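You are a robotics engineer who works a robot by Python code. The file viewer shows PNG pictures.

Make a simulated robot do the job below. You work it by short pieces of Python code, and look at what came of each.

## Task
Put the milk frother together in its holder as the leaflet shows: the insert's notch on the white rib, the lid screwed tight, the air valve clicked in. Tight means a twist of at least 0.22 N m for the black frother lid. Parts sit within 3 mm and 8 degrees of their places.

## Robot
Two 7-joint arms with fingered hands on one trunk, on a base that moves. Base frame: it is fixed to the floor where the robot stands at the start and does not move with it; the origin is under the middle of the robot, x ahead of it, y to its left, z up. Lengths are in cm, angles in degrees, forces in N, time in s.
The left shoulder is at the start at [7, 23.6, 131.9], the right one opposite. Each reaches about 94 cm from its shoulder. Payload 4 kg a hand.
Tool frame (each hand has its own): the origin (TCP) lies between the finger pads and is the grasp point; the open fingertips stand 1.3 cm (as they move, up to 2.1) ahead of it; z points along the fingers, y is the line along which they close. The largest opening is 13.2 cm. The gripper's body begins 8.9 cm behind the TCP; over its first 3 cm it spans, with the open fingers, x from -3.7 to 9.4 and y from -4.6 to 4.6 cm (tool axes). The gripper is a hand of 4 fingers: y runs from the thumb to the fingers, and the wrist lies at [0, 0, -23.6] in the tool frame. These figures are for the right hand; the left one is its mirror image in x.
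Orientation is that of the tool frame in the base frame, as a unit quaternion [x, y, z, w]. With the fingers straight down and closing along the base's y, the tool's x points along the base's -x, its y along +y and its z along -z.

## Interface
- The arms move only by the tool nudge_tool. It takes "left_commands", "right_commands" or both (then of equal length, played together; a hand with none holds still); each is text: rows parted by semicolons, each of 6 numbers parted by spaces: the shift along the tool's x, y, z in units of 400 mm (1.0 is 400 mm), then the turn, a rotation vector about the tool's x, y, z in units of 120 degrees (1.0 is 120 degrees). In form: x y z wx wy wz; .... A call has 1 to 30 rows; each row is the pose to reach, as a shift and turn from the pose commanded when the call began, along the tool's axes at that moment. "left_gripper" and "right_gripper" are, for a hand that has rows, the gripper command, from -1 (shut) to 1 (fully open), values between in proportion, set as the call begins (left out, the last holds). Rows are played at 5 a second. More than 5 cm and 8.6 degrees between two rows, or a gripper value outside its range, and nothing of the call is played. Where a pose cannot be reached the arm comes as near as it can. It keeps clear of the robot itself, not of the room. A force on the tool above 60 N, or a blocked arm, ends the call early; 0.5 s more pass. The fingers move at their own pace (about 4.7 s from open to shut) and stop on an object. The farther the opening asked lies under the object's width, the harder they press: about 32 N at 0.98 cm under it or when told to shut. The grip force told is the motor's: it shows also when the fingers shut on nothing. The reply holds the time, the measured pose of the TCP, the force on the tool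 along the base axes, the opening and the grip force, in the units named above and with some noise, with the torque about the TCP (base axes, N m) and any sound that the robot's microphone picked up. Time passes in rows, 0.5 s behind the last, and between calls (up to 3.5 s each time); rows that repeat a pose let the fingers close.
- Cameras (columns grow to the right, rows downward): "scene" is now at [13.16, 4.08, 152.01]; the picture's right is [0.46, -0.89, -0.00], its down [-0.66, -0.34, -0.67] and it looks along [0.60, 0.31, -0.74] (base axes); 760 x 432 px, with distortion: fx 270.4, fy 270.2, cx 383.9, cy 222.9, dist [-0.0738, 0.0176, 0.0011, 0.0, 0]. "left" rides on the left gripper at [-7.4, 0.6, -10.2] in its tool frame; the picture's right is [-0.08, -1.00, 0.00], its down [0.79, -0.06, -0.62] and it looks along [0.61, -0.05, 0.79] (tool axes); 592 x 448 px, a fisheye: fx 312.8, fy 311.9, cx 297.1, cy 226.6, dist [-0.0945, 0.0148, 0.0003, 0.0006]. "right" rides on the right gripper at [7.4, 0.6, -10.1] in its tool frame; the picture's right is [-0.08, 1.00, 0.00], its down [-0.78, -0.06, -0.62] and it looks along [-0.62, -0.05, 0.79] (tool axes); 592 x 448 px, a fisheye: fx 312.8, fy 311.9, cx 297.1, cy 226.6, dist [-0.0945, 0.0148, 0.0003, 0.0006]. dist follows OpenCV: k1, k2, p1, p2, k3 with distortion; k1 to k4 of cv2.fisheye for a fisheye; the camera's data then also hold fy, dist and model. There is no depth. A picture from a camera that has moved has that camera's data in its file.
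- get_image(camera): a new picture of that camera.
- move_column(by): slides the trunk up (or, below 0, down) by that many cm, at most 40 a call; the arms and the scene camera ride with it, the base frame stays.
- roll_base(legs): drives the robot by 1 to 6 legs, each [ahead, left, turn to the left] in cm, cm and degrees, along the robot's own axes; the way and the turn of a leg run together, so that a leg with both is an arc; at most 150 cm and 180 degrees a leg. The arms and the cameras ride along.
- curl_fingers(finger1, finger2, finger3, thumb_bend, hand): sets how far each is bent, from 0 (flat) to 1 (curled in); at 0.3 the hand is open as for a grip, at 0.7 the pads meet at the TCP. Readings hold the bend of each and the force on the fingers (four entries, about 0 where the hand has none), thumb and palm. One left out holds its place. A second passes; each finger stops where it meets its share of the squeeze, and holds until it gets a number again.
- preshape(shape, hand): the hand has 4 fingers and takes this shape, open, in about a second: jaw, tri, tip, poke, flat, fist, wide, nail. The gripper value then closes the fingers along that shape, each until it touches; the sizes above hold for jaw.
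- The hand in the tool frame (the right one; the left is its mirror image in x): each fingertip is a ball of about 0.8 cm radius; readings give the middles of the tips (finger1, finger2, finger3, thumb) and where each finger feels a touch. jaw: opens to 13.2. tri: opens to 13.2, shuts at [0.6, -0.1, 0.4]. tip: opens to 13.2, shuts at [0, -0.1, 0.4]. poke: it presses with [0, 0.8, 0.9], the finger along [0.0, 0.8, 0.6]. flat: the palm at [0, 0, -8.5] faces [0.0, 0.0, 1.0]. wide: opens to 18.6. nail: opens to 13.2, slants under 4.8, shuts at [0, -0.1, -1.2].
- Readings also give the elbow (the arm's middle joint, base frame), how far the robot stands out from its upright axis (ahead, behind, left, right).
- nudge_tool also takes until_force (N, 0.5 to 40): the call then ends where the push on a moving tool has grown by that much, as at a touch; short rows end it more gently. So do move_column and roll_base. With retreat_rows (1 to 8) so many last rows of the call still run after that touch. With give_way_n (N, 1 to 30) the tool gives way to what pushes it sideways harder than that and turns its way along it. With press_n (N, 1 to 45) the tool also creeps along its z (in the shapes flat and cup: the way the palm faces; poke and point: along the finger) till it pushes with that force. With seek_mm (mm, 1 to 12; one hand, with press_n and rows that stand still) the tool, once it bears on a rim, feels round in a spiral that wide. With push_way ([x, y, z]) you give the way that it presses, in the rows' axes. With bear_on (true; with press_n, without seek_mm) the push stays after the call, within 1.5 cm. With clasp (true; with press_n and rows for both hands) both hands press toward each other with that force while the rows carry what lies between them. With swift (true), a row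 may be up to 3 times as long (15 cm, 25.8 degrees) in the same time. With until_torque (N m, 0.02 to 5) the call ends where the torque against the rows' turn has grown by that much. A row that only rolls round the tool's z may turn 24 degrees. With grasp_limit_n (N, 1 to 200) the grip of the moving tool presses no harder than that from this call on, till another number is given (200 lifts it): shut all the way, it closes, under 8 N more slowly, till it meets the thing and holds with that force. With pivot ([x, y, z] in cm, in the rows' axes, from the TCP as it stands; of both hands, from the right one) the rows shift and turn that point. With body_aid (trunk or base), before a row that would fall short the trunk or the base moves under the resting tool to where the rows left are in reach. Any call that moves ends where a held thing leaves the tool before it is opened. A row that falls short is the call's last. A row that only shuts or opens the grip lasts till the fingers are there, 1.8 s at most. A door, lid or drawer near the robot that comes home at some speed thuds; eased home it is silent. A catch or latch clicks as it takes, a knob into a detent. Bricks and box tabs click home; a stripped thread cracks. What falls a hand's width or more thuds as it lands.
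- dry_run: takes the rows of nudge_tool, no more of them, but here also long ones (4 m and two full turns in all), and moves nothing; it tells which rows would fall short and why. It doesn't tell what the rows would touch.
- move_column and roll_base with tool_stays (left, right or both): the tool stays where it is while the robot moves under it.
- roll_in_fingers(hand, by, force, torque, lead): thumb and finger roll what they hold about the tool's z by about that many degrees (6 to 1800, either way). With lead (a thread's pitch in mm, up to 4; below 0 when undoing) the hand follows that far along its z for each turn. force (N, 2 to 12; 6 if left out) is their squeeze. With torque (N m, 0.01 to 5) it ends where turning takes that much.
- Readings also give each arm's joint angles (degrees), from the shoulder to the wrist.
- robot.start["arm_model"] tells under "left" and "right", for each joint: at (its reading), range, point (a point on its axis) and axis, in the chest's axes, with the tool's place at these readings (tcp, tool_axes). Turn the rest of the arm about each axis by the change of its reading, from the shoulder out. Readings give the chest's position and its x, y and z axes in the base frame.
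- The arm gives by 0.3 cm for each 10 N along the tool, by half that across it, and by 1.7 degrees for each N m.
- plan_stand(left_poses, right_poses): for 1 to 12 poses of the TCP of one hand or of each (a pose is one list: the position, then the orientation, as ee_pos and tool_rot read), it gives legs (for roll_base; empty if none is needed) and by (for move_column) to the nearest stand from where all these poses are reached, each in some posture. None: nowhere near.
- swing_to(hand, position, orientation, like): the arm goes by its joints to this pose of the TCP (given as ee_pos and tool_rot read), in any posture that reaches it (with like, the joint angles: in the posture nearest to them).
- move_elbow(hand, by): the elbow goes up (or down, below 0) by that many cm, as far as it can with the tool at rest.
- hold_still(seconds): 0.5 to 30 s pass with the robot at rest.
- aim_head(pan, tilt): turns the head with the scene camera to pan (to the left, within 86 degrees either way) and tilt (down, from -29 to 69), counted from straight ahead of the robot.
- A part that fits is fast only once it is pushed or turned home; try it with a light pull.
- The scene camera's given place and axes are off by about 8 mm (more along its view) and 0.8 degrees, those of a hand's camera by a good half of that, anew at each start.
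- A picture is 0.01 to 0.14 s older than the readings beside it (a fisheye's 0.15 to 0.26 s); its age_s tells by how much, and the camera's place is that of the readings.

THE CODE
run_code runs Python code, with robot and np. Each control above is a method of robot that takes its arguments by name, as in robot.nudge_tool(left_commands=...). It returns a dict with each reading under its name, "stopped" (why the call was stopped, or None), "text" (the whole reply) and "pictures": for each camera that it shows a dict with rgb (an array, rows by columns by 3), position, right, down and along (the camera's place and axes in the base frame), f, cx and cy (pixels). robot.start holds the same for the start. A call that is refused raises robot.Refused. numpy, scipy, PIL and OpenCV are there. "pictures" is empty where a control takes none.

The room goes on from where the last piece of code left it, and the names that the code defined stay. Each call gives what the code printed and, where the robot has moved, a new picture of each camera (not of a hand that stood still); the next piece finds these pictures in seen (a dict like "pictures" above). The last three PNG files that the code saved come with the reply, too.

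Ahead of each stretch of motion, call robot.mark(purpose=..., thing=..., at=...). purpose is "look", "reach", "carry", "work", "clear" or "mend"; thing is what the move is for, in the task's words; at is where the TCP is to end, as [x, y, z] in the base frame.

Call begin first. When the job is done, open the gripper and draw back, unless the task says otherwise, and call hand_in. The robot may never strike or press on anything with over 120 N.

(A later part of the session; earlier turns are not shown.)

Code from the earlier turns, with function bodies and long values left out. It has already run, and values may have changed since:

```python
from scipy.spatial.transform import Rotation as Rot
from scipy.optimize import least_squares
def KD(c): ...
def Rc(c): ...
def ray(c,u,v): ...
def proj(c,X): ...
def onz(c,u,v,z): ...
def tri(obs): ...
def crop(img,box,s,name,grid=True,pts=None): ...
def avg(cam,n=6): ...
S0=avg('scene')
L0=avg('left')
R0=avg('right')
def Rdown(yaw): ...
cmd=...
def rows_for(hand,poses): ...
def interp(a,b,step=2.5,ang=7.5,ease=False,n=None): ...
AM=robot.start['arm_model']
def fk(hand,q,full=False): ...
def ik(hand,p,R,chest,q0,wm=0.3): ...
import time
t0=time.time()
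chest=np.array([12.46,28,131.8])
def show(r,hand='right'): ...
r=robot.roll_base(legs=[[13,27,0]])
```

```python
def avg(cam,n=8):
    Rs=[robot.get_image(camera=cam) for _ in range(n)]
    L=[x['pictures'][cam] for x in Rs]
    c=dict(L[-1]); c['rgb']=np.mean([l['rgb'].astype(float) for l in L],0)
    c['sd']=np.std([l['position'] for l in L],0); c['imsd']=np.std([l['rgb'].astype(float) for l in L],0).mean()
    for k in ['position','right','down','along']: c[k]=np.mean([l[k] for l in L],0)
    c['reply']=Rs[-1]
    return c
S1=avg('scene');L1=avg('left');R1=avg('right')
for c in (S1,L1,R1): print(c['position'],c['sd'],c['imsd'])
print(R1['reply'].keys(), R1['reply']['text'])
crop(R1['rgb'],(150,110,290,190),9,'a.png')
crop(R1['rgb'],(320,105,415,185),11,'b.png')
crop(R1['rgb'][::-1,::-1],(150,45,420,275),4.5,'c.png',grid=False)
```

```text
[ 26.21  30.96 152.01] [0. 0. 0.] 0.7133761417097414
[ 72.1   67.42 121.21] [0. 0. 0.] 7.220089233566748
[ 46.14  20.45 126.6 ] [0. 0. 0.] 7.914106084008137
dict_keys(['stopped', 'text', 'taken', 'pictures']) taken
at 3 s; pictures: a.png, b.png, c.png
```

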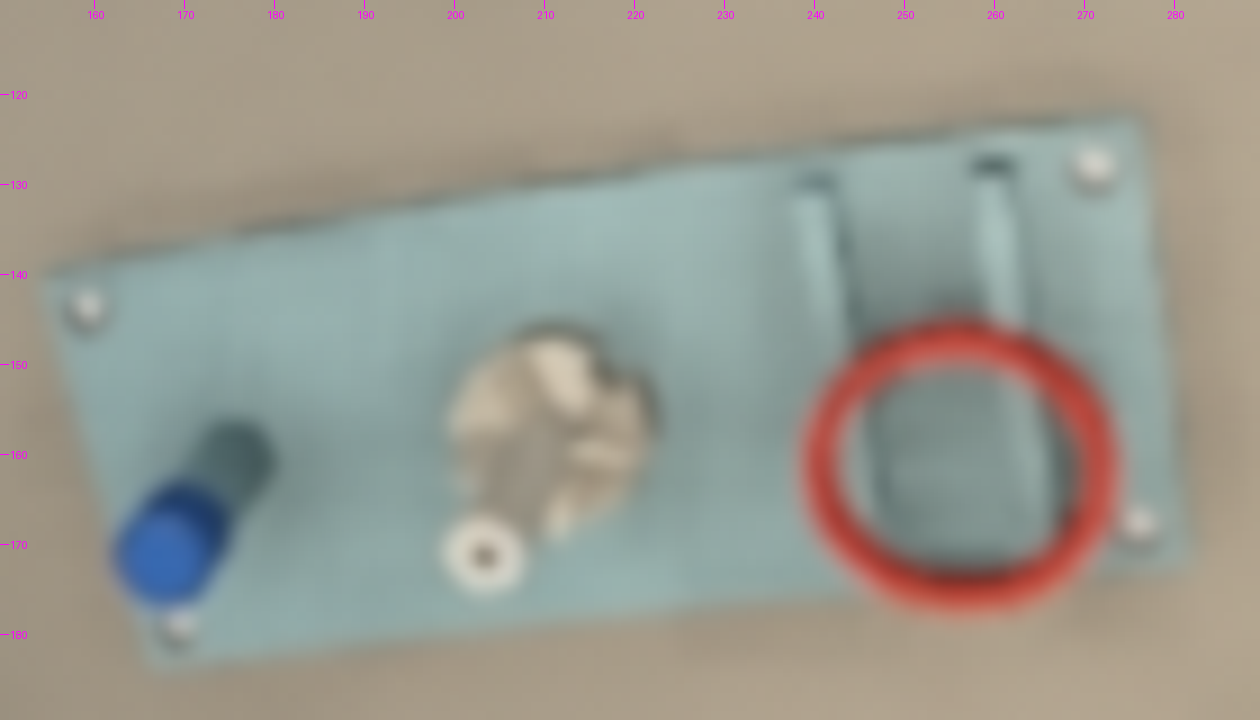

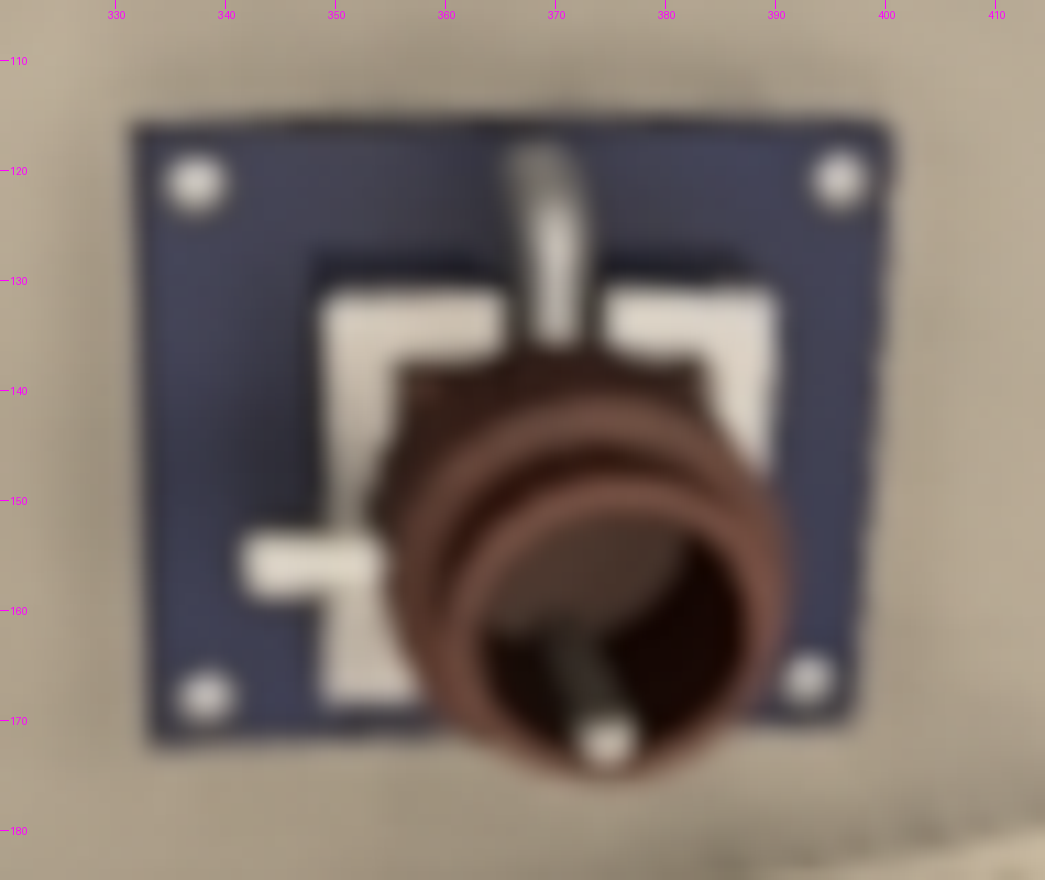

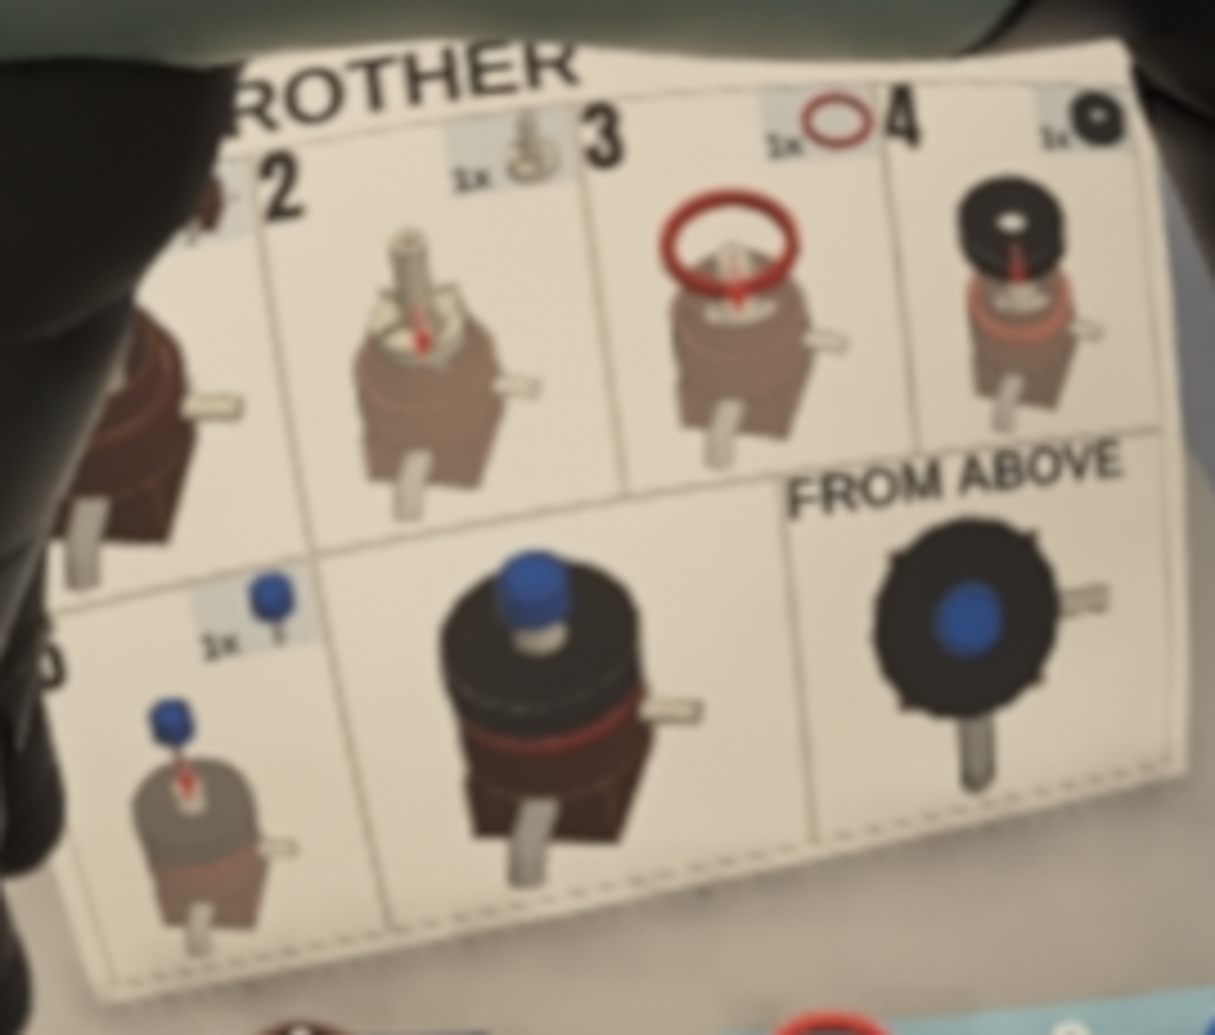

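```python
def blob(c,u,v,r=3,sign=1,ch=None):
    g=c['rgb'].astype(float); g=g.mean(2) if ch is None else g[...,ch]
    for _ in range(8):
        x0,y0=int(round(u)),int(round(v)); R=int(np.ceil(r*1.6))
        ys,xs=np.mgrid[max(0,y0-R):y0+R+1,max(0,x0-R):x0+R+1]; p=sign*g[ys,xs]; d=np.hypot(xs-u,ys-v)
        bg=np.median(p[(d>r)&(d<r*1.6)]); pk=p[d<=r].max()
        w=np.clip(p-(bg+0.35*(pk-bg)),0,None)*(d<=r*1.1)
        u,v=(w*xs).sum()/w.sum(),(w*ys).sum()/w.sum()
    return u,v
V={'R0':R0,'R1':R1,'L0':L0,'L1':L1,'S0':S0,'S1':S1}
OBS=[]
def add(view,name,u,v,r=None,sign=1,ch=0,w=1):
    if r: u2,v2=blob(V[view],u,v,r,sign,ch)
    else: u2,v2=u,v
    if np.hypot(u2-u,v2-v)>2.5: print('moved',view,name,u,v,u2,v2)
    OBS[:]=[o for o in OBS if (o[0],o[1])!=(view,name)]
    OBS.append((view,name,u2,v2,w))
for n,u,v in (('T1',159.3,143.5),('T3',271,128),('T4',276,167.5),('H1',337.3,121),('H2',338.3,167.7),('H3',395.8,120.8),('H4',393,166)): add('R1',n,u,v,3)
add('R1','I',203.3,171.3,2,-1); add('R1','V',167.2,171.8); add('R1','rib',374.8,172.2)
add('R0','T1',341.4,199.6,2.5);add('R0','T2',341.2,231.2,2.5);add('R0','I',396.4,233.2);add('R0','V',357,229.6)
for n,u,v in (('T1',557.8,96),('T2',563.8,63),('T3',484,56),('T4',490,16),('H1',425.2,37.6),('H3',357,21)): add('L0',n,u,v,3 if n!='T2' else 2)
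add('L0','I',553.4,68.5); add('L0','V',569.3,81.5)
for n,u,v in (('H1',389.2,241.2),('H3',365.5,231.2),('H2',399.5,225),('T3',417.5,251.3)): add('S0',n,u,v,1.6)
add('S0','I',453.9,245);add('S0','V',473.7,256.3)
crop(L1['rgb'],(495,100,592,195),10,'a.png')
crop(S1['rgb'],(420,270,590,375),7,'b.png')
crop(L1['rgb'],(330,0,400,50),12,'c.png')
```

```text
moved R1 T4 276 167.5 272.2750453995157 165.3662984261501
at 3 s; pictures: a.png, b.png, c.png
```

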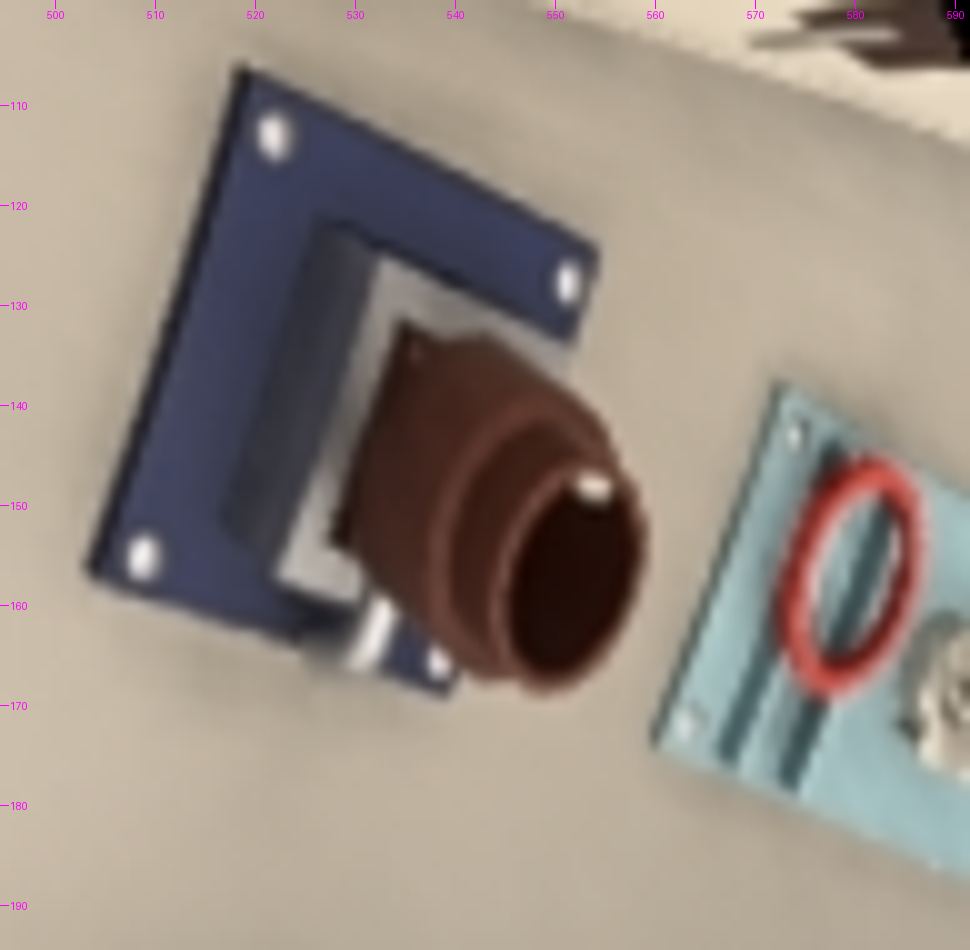

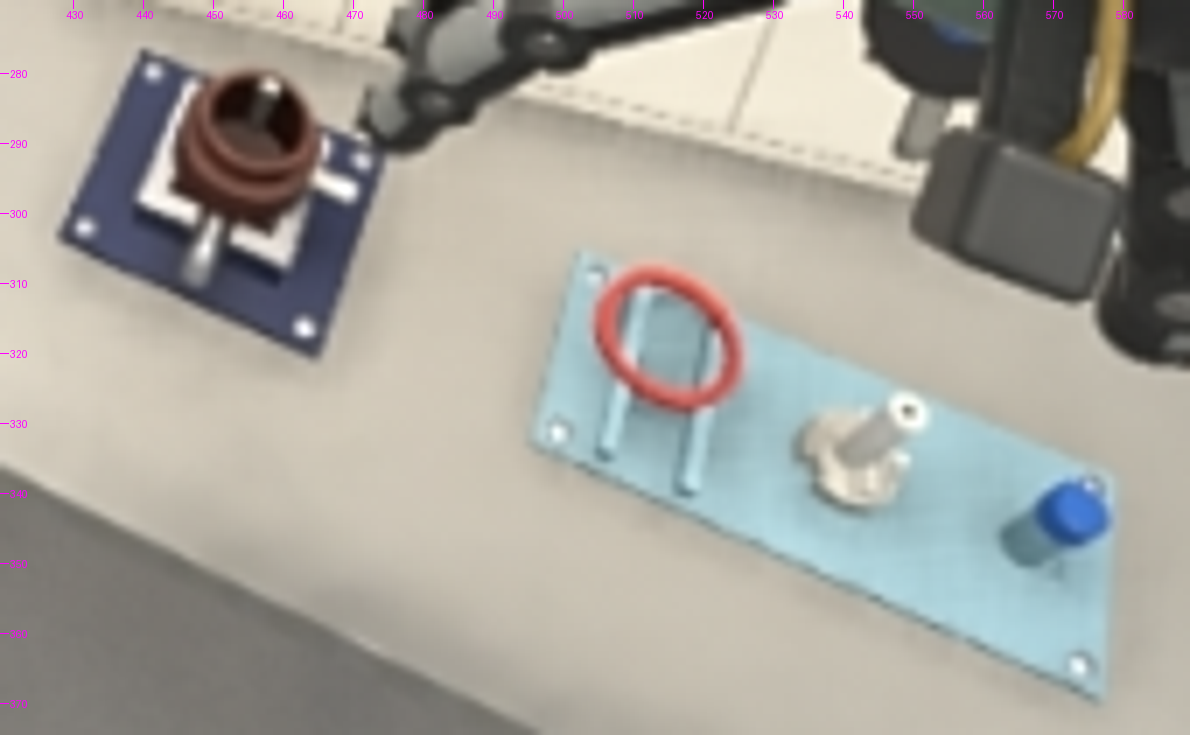

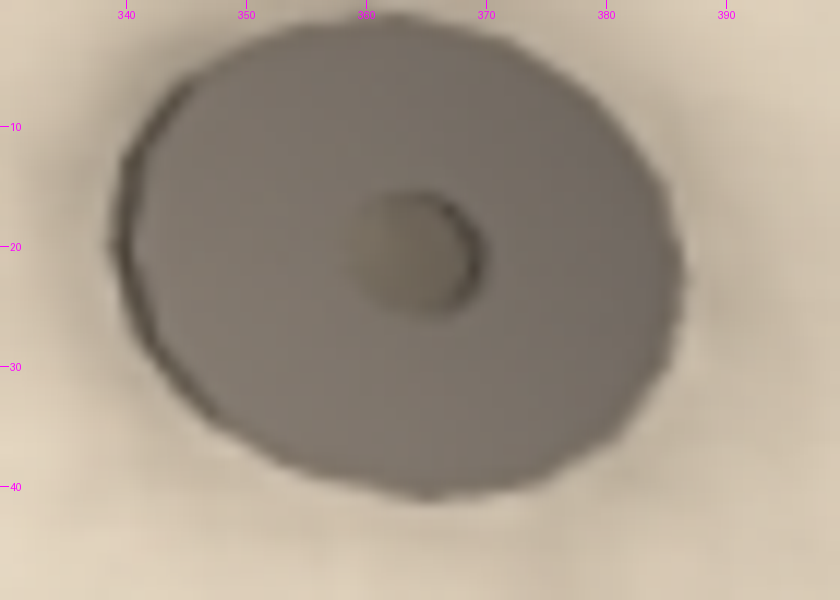

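```python
add('R1','T4',276,167.5)
for n,u,v in (('H4',521.7,113),('H2',551.2,127.8),('H3',508.8,155.2)): add('L1',n,u,v,2.5)
add('L1','T4',573.9,143);add('L1','T3',563.2,171.7);add('L1','rib',553.9,148.3);add('L1','lid',364.2,20.8)
for n,u,v in (('H4',441.3,279.8),('H3',431.6,302),('H1',462.9,316.3),('T3',499.2,331.2),('T1',573.6,364.6)): add('S1',n,u,v,1.8)
add('S1','H2',471.2,292.4);add('S1','T4',504.6,309.3);add('S1','I',549.1,328.3);add('S1','V',573.8,342.3);add('S1','rib',458,281.7)
add('S0','lid',321.8,181.3);add('R0','lid',565,235)
CAL={k:np.zeros(6) for k in 'RLS'}; DV={}
def cor(c,kind,e=None,dv=None):
    e=CAL[kind] if e is None else e
    if dv is not None: e=e+dv
    R=Rc(c); d=dict(c); d['position']=np.array(c['position'])+R@e[:3]
    R2=R@Rot.from_rotvec(e[3:],degrees=True).as_matrix(); d['right'],d['down'],d['along']=R2.T
    return d
def C(v): return cor(V[v],v[0],dv=DV.get(v))
PT={}
def BA(verbose=True):
    names=sorted({o[1] for o in OBS if sum(p[1]==o[1] for p in OBS)>1}); views=sorted({o[0] for o in OBS})
    X0=np.array([tri([(cor(V[o[0]],o[0][0]),o[2],o[3]) for o in OBS if o[1]==n])[0] for n in names])
    ob={v:[o for o in OBS if o[0]==v and o[1] in names] for v in views}
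    def un(x):
        return {k:x[6*i:6*i+6] for i,k in enumerate('RLS')},{v:x[18+6*i:24+6*i] for i,v in enumerate(views)},x[18+6*len(views):].reshape(-1,3)
    def f(x,rep=False):
        E,D,X=un(x); out=[]
        for v in views:
            c=cor(V[v],v[0],E[v[0]],D[v]); o=ob[v]
            e=proj(c,X[[names.index(a[1]) for a in o]])-np.array([a[2:4] for a in o])
            if rep: print(v,{a[1]:round(float(np.hypot(*b)),1) for a,b in zip(o,e)})
            out+=list((e*np.array([a[4] for a in o])[:,None]).ravel()/0.3)
            out+=list(D[v]/np.array([.04,.04,.04,.1,.1,.1]))
        for k in 'RLS': out+=list(E[k]/(np.array([.3,.3,.4,.35,.35,.35])*(2 if k=='S' else 1)))
        return np.array(out)
    s=least_squares(f,np.r_[np.zeros(18+6*len(views)),X0.ravel()],loss='soft_l1',f_scale=2)
    E,D,X=un(s.x); CAL.update(E);DV.update(D);PT.update(dict(zip(names,X)))
    sd=un(np.sqrt(np.diag(np.linalg.inv(s.jac.T@s.jac))))
    if verbose:
        f(s.x,True)
        for k in 'RLS': print(k,E[k],sd[0][k])
        for n,x,e in zip(names,X,sd[2]): print(n,x,e)
BA()
print('leaf BL',onz(C('S0'),367.5,207,PT['H1'][2]-.4),onz(C('R1'),421,180,PT['H1'][2]-.4),'BR',onz(C('R1'),178,231,PT['H1'][2]-.4))
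print('leaf TL',tri([(C('S0'),381,115),(C('S1'),453.5,160.5),(C('R0'),540,361)]))
print('leaf TR',tri([(C('S0'),522,138),(C('R1'),192.5,394)]))
```

```text
L0 {'T1': 0.2, 'T2': 0.1, 'T3': 0.0, 'T4': 0.1, 'H1': 0.1, 'H3': 0.1, 'I': 0.2, 'V': 0.1}
L1 {'H4': 0.0, 'H2': 0.2, 'H3': 0.1, 'T4': 0.3, 'T3': 0.1, 'rib': 0.4, 'lid': 0.1}
R0 {'T1': 0.1, 'T2': 0.0, 'I': 0.3, 'V': 0.1, 'lid': 0.2}
R1 {'T1': 0.1, 'T3': 0.1, 'H1': 0.1, 'H2': 0.1, 'H3': 0.0, 'H4': 0.0, 'I': 0.1, 'V': 0.1, 'rib': 0.2, 'T4': 0.1}
S0 {'H1': 0.1, 'H3': 0.1, 'H2': 0.1, 'T3': 0.4, 'I': 0.1, 'V': 0.1, 'lid': 0.1}
S1 {'H4': 0.1, 'H3': 0.1, 'H1': 0.1, 'T3': 0.2, 'T1': 0.2, 'H2': 0.1, 'T4': 0.1, 'I': 0.2, 'V': 0.0, 'rib': 0.1}
R [ 0.5   0.01  0.14 -0.41 -0.04  0.62] [0.29 0.25 0.28 0.32 0.2  0.18]
L [ 0.29  0.31 -0.05 -0.36  0.08 -0.13] [0.27 0.28 0.28 0.33 0.2  0.22]
S [ 0.59  0.23  1.05  0.01  0.28 -0.07] [0.38 0.42 0.33 0.32 0.27 0.24]
H1 [60.3  25.33 86.09] [0.31 0.3  0.32]
H2 [67.67 25.26 86.18] [0.32 0.3  0.31]
H3 [60.38 33.73 86.15] [0.31 0.3  0.3 ]
H4 [67.78 33.66 86.12] [0.31 0.3  0.31]
I [63.9   6.98 90.9 ] [0.31 0.3  0.31]
T1 [60.49 -1.13 85.76] [0.33 0.31 0.33]
T2 [66.84 -1.18 85.84] [0.34 0.32 0.34]
T3 [60.69 16.25 85.81] [0.32 0.3  0.32]
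T4 [67.09 16.17 85.8 ] [0.32 0.31 0.32]
V [63.82  0.85 89.5 ] [0.32 0.31 0.32]
lid [73.51 59.91 86.94] [0.32 0.3  0.37]
rib [65.61 29.5  91.64] [0.3  0.29 0.29]
leaf BL [70.52 38.71 85.69] [70.64 38.89 85.69] BR [77.62 -3.08 85.69]
leaf TL (array([ 84.94,  40.79, 112.12]), [0.09, 0.09, 0.14])
leaf TR (array([ 93.99,  -0.61, 110.54]), [0.53, 0.53])
at 3 s; pictures: none, as the robot has not moved
```

```python
last={'r':r}
def sync(r,hands=('left','right')):
    last['r']=r
    for h in hands: cmd[h]=(np.array(r[h+'_ee_pos'],float),Rot.from_quat(r[h+'_tool_rot']))
sync(r)
def yaw_of(R):
    y=R.apply([0,1,0]); return np.degrees(np.arctan2(-y[0],y[1]))
def path(hand,way,step=3.0,ang=8.0,blend=2):
    # way: list of (pos, Rotation); corners rounded, eased at both ends
    pts=[cmd[hand]]
    for w in way: pts+=interp(pts[-1],w,step/10,ang/10)
    Pp=np.array([p for p,_ in pts]); Q=np.array([R.as_quat() for _,R in pts])
    for i in range(1,len(Q)):
        if Q[i]@Q[i-1]<0: Q[i]*=-1
    A=np.c_[Pp,Q]; k=int(10*blend)
    A=np.r_[np.repeat(A[:1],k-1,0),A,np.repeat(A[-1:],k-1,0)]
    A=np.array([np.convolve(A[:,j],np.ones(k)/k,'valid') for j in range(7)]).T
    n=int(np.ceil((len(A)-1)/10)); ts=np.linspace(0,len(A)-1,n+1)[1:]
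    B=np.array([np.interp(ts,np.arange(len(A)),A[:,j]) for j in range(7)]).T
    return [(b[:3],Rot.from_quat(b[3:])) for b in B]
def G(w): return float(np.clip(w/6.6-1,-1,1))
def play(hand,poses,width=None,quiet=False,**kw):
    a={hand+'_commands':rows_for(hand,poses)}
    if width is not None: a[hand+'_gripper']=G(width)
    r=robot.nudge_tool(**a,**kw); last['r']=r
    if r['stopped'] or any(k in kw for k in ('press_n','give_way_n')): sync(r,(hand,))
    else: cmd[hand]=(np.array(poses[-1][0],float),poses[-1][1])
    if not quiet:
        show(r,hand); print('  yaw',round(yaw_of(Rot.from_quat(r[hand+'_tool_rot'])),2),'z axis',Rot.from_quat(r[hand+'_tool_rot']).apply([0,0,1])*57.3)
        for k in r:
            if k not in robot.start: print('  *',k,r[k])
    return r
ps=path('right',[((63.9,7.0,95.0),Rdown(90))])
print(len(ps),robot.dry_run(right_commands=rows_for('right',ps+[((63.9,7,90.5),Rdown(90)),((63.9,7,99),Rdown(90)),((64.1,29.5,99),Rdown(-45)),((64.1,29.5,93),Rdown(-45))]))['text'])
robot.mark(purpose='reach',thing='insert',at=[63.9,7.0,90.6])
r=robot.preshape(shape='tip',hand='right'); show(r)
r=play('right',ps,width=4.0)
V['R2']=avg('right')
crop(V['R2']['rgb'],(0,0,592,448),2.2,'a.png')
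```

```text
14 every row is in reach
right fingertips at the last pose, as now bent (base frame): [[67.7, 36.1, 92.6], [69.3, 34.5, 92.6], [70.9, 32.9, 92.6], [58.7, 24.0, 92.7]]
t 3.5 stopped None
  ee_pos [53.54, 19.81, 116.35]
  tool_rot [0.0, 1.0, 0.0, -0.001]
  ft_force [-0.2, 0.1, 0.0]
  ft_torque [0.0, -0.02, -0.02]
  width 13.22
  grasp_force 0.0
  finger forces [0.0, 0.0, 0.0, 0.1, 0.0, 0.1]
  fingertips [[2.27, 10.1, -1.14], [0.0, 7.42, 0.44], [-2.32, 10.08, -1.08], [0.07, -7.58, 0.35]]
  joint angles [120.5, 25.5, -93.6, 121.2, -83.7, 28.4, 96.4]
  chest [13.4, 26.9, 131.82] [13.07, 26.62, -0.0]
t 6.8 stopped None
  ee_pos [64.05, 6.73, 94.85]
  tool_rot [-0.706, 0.708, -0.001, 0.0]
  ft_force [-0.7, 0.4, 0.8]
  ft_torque [0.04, -0.03, -0.05]
  width 3.95
  grasp_force 0.0
  finger forces [0.0, 0.0, 0.0, 0.1, 0.0, 0.0]
  fingertips [[2.27, 10.1, -1.14], [0.0, 2.75, 0.66], [-2.32, 10.08, -1.08], [0.03, -3.01, 0.35]]
  joint angles [108.3, 34.1, -126.8, 106.3, -60.7, 7.3, -20.6]
  chest [13.55, 26.72, 131.86] [13.07, 26.63, -0.0]
  yaw 89.84 z axis [  0.08  -0.08 -57.3 ]
  * right joints allow a turn about the tool's z of [200.0, -150.0]
at 7 s; pictures: scene, right, a.png
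```

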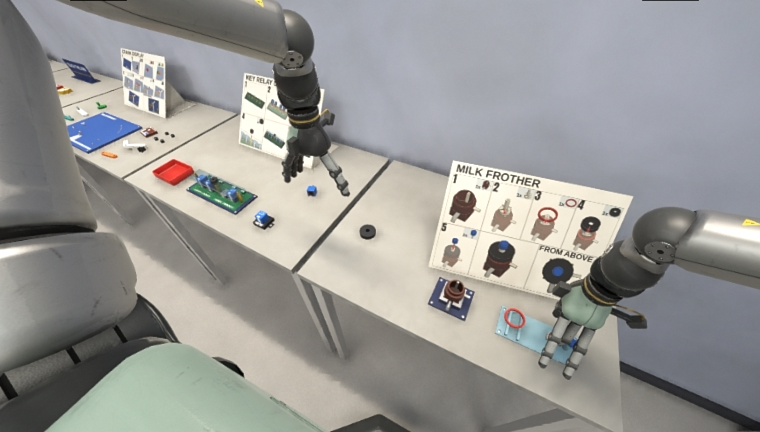

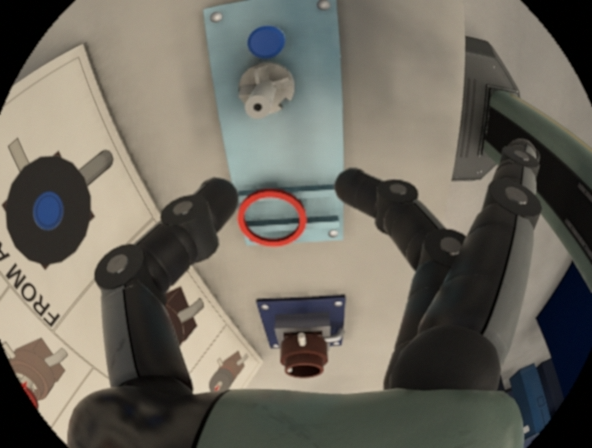

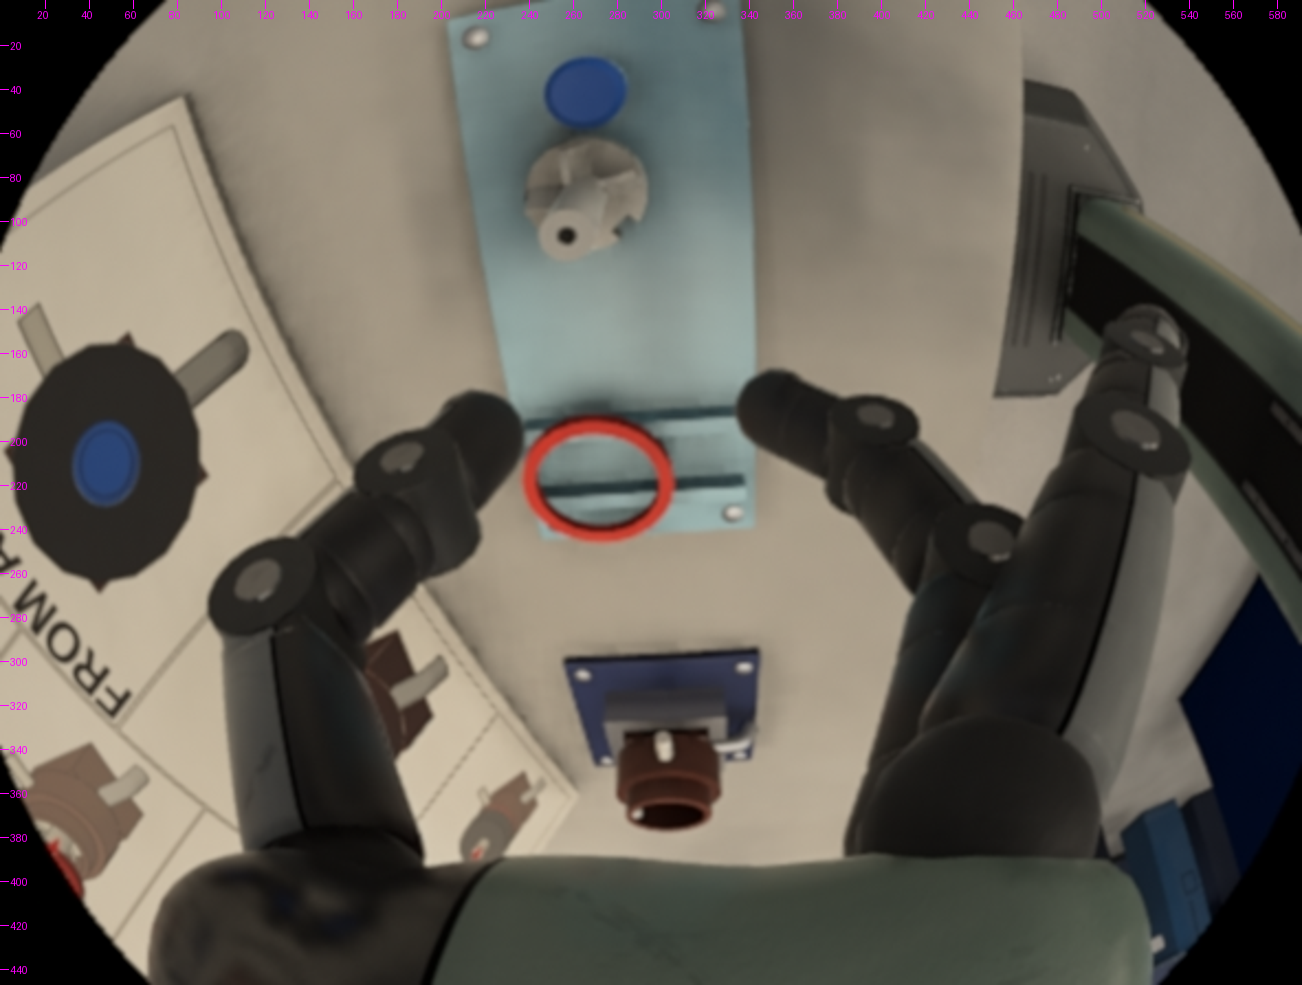

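```python
old=V['R2']; V['R2']=avg('right',12)
np.set_printoptions(precision=3,suppress=True)
print(old['position'],V['R2']['position'],seen['right']['position'],old['along'],V['R2']['along'])
print(r['pictures'].keys())
for rr,c in ((robot.start,R0),(r,old),(r,V['R2'])):
    R=Rot.from_quat(rr['right_tool_rot']); print(R.inv().apply(c['position']-np.array(rr['right_ee_pos'])), (R.inv().as_matrix()@Rc(c)).T.ravel())
crop(V['R2']['rgb'],(200,0,345,125),8,'a.png')
crop(V['R2']['rgb'],(245,285,355,385),10,'b.png')
crop(V['R2']['rgb']*1.3,(180,155,390,255),6,'c.png')
```

```text
[ 63.36  -0.69 105.26] [ 63.36  -0.69 105.26] [ 63.36  -0.69 105.26] [ 0.049  0.616 -0.786] [ 0.049  0.616 -0.786]
dict_keys([])
[  7.381   0.71  -10.305] [-0.079  0.997  0.002 -0.785 -0.06  -0.617 -0.615 -0.05   0.787]
[  7.437   0.654 -10.4  ] [-0.076  0.997 -0.001 -0.783 -0.06  -0.619 -0.617 -0.047  0.785]
[  7.437   0.654 -10.4  ] [-0.076  0.997 -0.001 -0.783 -0.06  -0.619 -0.617 -0.047  0.785]
at 7 s; pictures: a.png, b.png, c.png
```

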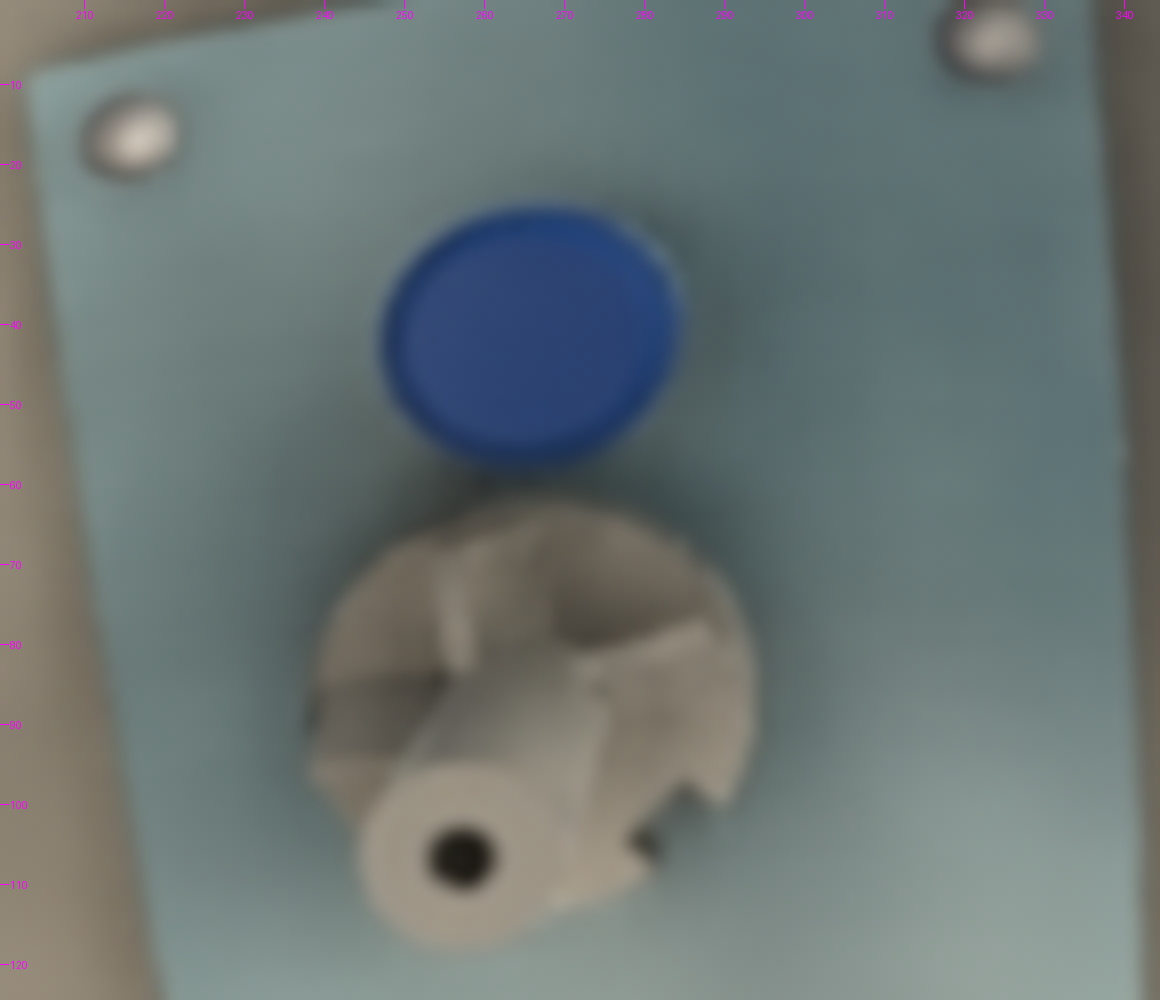

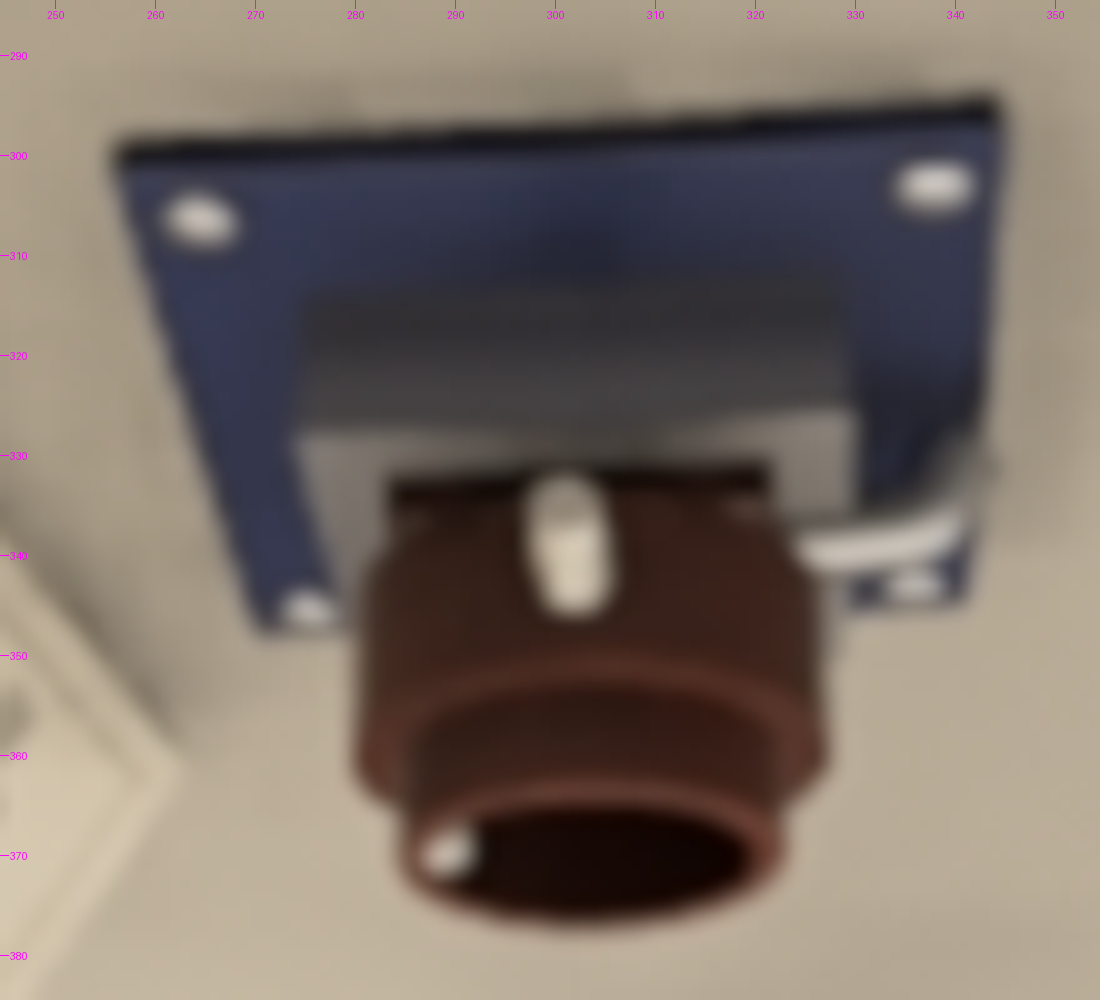

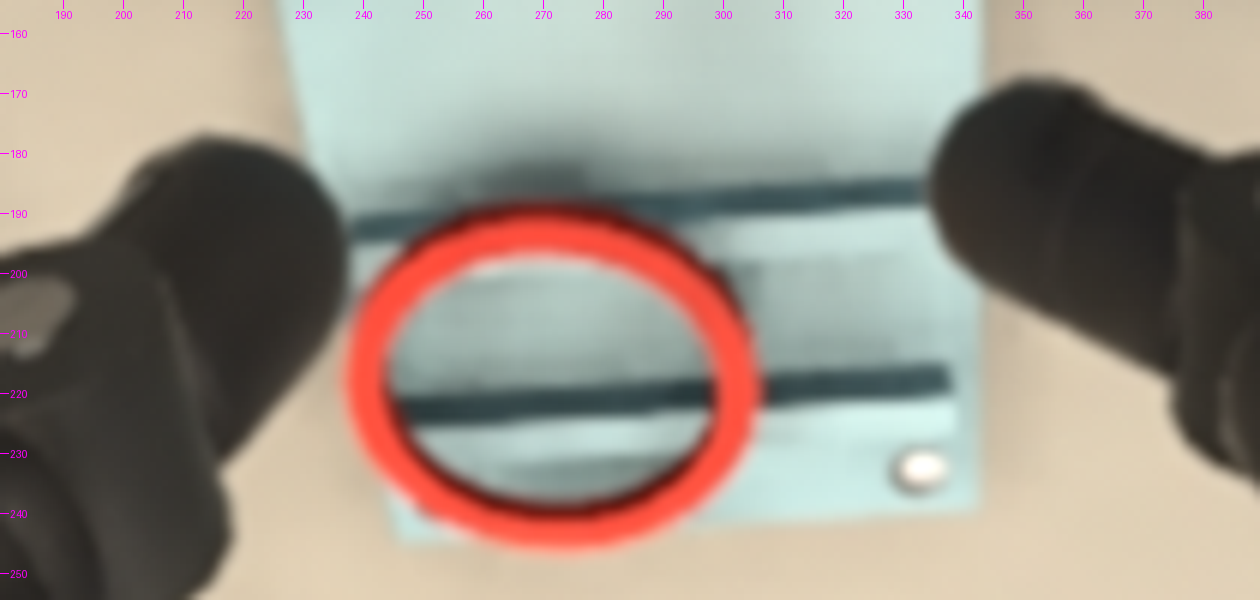

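```python
from scipy.ndimage import map_coordinates, gaussian_filter
def orth(M):
    U,_,Vt=np.linalg.svd(M); return U@Vt
RCT={'R':orth(np.array([[-0.078,0.997,0],[-0.784,-0.061,-0.618],[-0.616,-0.048,0.786]]).T),
     'L':orth(np.array([[-0.078,-0.997,0],[0.785,-0.061,-0.617],[0.614,-0.048,0.787]]).T)}
PCT={'R':np.array([7.4,0.6,-10.1]),'L':np.array([-7.4,0.6,-10.2])}
def tool(v):
    c=V[v]; R=Rc(c)@RCT[v[0]].T; return np.array(c['position'])-R@PCT[v[0]],Rot.from_matrix(R)
def edge(g,p,n,rng=3,sign=0):
    t=np.arange(-rng,rng+.01,.1); pr=map_coordinates(g,[p[1]+n[1]*t,p[0]+n[0]*t],order=3,mode='nearest',prefilter=False)
    d=np.gradient(pr,t); d=np.abs(d) if sign==0 else d*sign; i=np.argmax(d)
    return np.array(p)+np.array(n)*t[i],d[i],0<i<len(t)-1
def ballfit(v,u0,v0,r0,a0,a1):
    g=V[v]['rgb'].mean(2); E=[]
    for a in np.radians(np.arange(a0,a1,5)):
        n=np.array([np.cos(a),np.sin(a)]); e,s,ok=edge(g,np.array([u0,v0])+n*r0,n,3,1)
        if ok and s>8:E.append(e)
    D=np.array([ray(V[v],*e)[1] for e in E])
    s=least_squares(lambda x:(np.arccos(D@ray(V[v],x[0],x[1])[1])*312-x[2]),[u0,v0,r0],loss='soft_l1',f_scale=.3,diff_step=1e-4)
    return s.x,np.std(s.fun)
print(ballfit('R2',353,186,18.7,120,260),ballfit('R2',215.5,199,22,-85,35))
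p,R=tool('R2'); print(p,R.as_quat()); print(proj(cor(V['R2'],'R'),p+R.apply([[0,2.75,.66],[0,-3.01,.35]])),proj(V['R2'],p+R.apply([[0,2.75,.66],[0,-3.01,.35]])))
for n,u,v in (('T2',215.8,16.6),('T1',323.3,4.5),('H2',264.4,306.4),('H1',338,302.9),('H4',275.3,345.3),('H3',335.9,343),('rib',289.2,369.9),('T3',333,232.7),('V',265.4,41.8)): add('R2',n,u,v,w=.6)
add('R2','I',257,106.6,6,-1)
BA()
print(proj(cor(V['R2'],'R'),p+R.apply([[0,2.75,.66],[0,-3.01,.35]])))
```

```text
(array([352.676, 186.283,  18.267]), np.float64(0.15102115532829027)) (array([216.702, 198.944,  21.259]), np.float64(0.1904934094750307))
[63.978  6.709 95.161] [-0.707  0.708 -0.     0.   ]
[[350.581 200.125]
 [213.851 214.915]] [[361.603 203.415]
 [225.745 216.326]]
L0 {'T1': 0.3, 'T2': 0.5, 'T3': 0.2, 'T4': 0.3, 'H1': 0.2, 'H3': 0.1, 'I': 5.0, 'V': 0.5}
L1 {'H4': 0.1, 'H2': 0.2, 'H3': 0.1, 'T4': 0.4, 'T3': 0.3, 'rib': 0.3, 'lid': 0.0}
R0 {'T1': 0.1, 'T2': 0.5, 'I': 9.3, 'V': 0.5, 'lid': 0.2}
R1 {'T1': 0.2, 'T3': 0.4, 'H1': 0.2, 'H2': 0.2, 'H3': 0.1, 'H4': 0.0, 'I': 3.9, 'V': 0.4, 'rib': 0.4, 'T4': 0.1}
R2 {'T2': 0.8, 'T1': 0.5, 'H2': 0.2, 'H1': 0.4, 'H4': 0.2, 'H3': 0.1, 'rib': 0.4, 'T3': 1.0, 'V': 2.1, 'I': 21.1}
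S0 {'H1': 0.4, 'H3': 0.2, 'H2': 0.1, 'T3': 0.2, 'I': 4.3, 'V': 0.3, 'lid': 0.3}
S1 {'H4': 0.1, 'H3': 0.1, 'H1': 0.2, 'T3': 0.5, 'T1': 0.2, 'H2': 0.1, 'T4': 0.2, 'I': 2.7, 'V': 0.4, 'rib': 0.1}
R [ 0.514  0.703  0.594 -0.155 -0.042  0.594] [0.127 0.24  0.262 0.21  0.176 0.159]
L [ 0.487 -0.198 -0.404 -0.44   0.089 -0.254] [0.161 0.234 0.297 0.288 0.19  0.203]
S [ 0.854  0.023  1.368  0.165  0.346 -0.043] [0.37  0.419 0.308 0.302 0.264 0.215]
H1 [60.91  25.302 86.197] [0.089 0.09  0.34 ]
H2 [68.303 25.21  86.21 ] [0.097 0.094 0.341]
H3 [60.999 33.672 86.21 ] [0.096 0.098 0.341]
H4 [68.403 33.603 86.149] [0.103 0.101 0.339]
I [65.451  5.783 89.415] [0.098 0.182 0.373]
T1 [61.138 -1.183 85.718] [0.1   0.098 0.355]
T2 [67.64  -1.243 85.719] [0.113 0.1   0.363]
T3 [61.321 16.267 85.906] [0.087 0.091 0.343]
T4 [67.728 16.136 85.798] [0.098 0.095 0.352]
V [64.458  0.856 89.488] [0.1   0.098 0.349]
lid [74.093 59.796 86.947] [0.137 0.133 0.401]
rib [66.241 29.443 91.665] [0.096 0.091 0.332]
[[351.719 183.475]
 [210.751 198.946]]
at 7 s; pictures: none, as the robot has not moved
```

```python
print([o for o in OBS if o[1]=='I'])
OBS[:]=[o for o in OBS if (o[0],o[1])!=('R2','I')]
BA()
print(proj(C('R2'),PT['I']),proj(C('R2'),PT['I']-[0,0,5]),proj(C('R2'),PT['I']-[0,0,5000]))
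S2=avg('scene');L2=avg('left')
crop(L2['rgb'],(495,100,592,195),10,'a.png')
crop(S2['rgb'],(490,290,600,385),10,'b.png')
```

```text
[('R1', 'I', np.float64(203.4272438803264), np.float64(171.43789664551224), 1), ('R0', 'I', 396.4, 233.2, 1), ('L0', 'I', 553.4, 68.5, 1), ('S0', 'I', 453.9, 245, 1), ('S1', 'I', 549.1, 328.3, 1), ('R2', 'I', np.float64(257.307028628435), np.float64(106.7798119652952), 1)]
L0 {'T1': 0.2, 'T2': 0.2, 'T3': 0.0, 'T4': 0.1, 'H1': 0.1, 'H3': 0.0, 'I': 0.1, 'V': 0.3}
L1 {'H4': 0.1, 'H2': 0.3, 'H3': 0.2, 'T4': 0.3, 'T3': 0.2, 'rib': 0.3, 'lid': 0.1}
R0 {'T1': 0.1, 'T2': 0.3, 'I': 0.3, 'V': 0.1, 'lid': 0.2}
R1 {'T1': 0.2, 'T3': 0.1, 'H1': 0.1, 'H2': 0.1, 'H3': 0.2, 'H4': 0.1, 'I': 0.2, 'V': 0.1, 'rib': 0.2, 'T4': 0.1}
R2 {'T2': 0.4, 'T1': 0.2, 'H2': 0.3, 'H1': 0.2, 'H4': 0.2, 'H3': 0.5, 'rib': 0.3, 'T3': 0.1, 'V': 0.3}
S0 {'H1': 0.2, 'H3': 0.1, 'H2': 0.0, 'T3': 0.3, 'I': 0.1, 'V': 0.1, 'lid': 0.1}
S1 {'H4': 0.1, 'H3': 0.1, 'H1': 0.1, 'T3': 0.2, 'T1': 0.2, 'H2': 0.1, 'T4': 0.1, 'I': 0.2, 'V': 0.0, 'rib': 0.2}
R [ 0.473  0.274  0.499 -0.871 -0.1    0.512] [0.122 0.204 0.236 0.206 0.167 0.152]
L [ 0.565  0.011 -0.398 -0.119  0.179 -0.159] [0.158 0.21  0.271 0.249 0.186 0.194]
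S [ 0.841  0.102  1.475  0.23   0.459 -0.249] [0.346 0.408 0.28  0.295 0.252 0.211]
H1 [60.96  25.133 86.321] [0.088 0.088 0.304]
H2 [68.351 25.049 86.356] [0.095 0.093 0.305]
H3 [61.045 33.502 86.34 ] [0.094 0.097 0.305]
H4 [68.443 33.438 86.316] [0.101 0.099 0.305]
I [64.568  6.838 91.089] [0.091 0.086 0.303]
T1 [61.217 -1.291 85.94 ] [0.099 0.095 0.314]
T2 [67.599 -1.347 86.054] [0.106 0.097 0.323]
T3 [61.381 16.085 86.018] [0.086 0.087 0.302]
T4 [67.768 15.995 86.022] [0.096 0.093 0.315]
V [64.476  0.736 89.721] [0.098 0.093 0.308]
lid [74.12  59.646 87.106] [0.135 0.132 0.36 ]
rib [66.25  29.288 91.792] [0.093 0.09  0.297]
[[275.366 161.346]] [[279.927 126.982]] [[295.854  23.249]]
at 7 s; pictures: a.png, b.png
```

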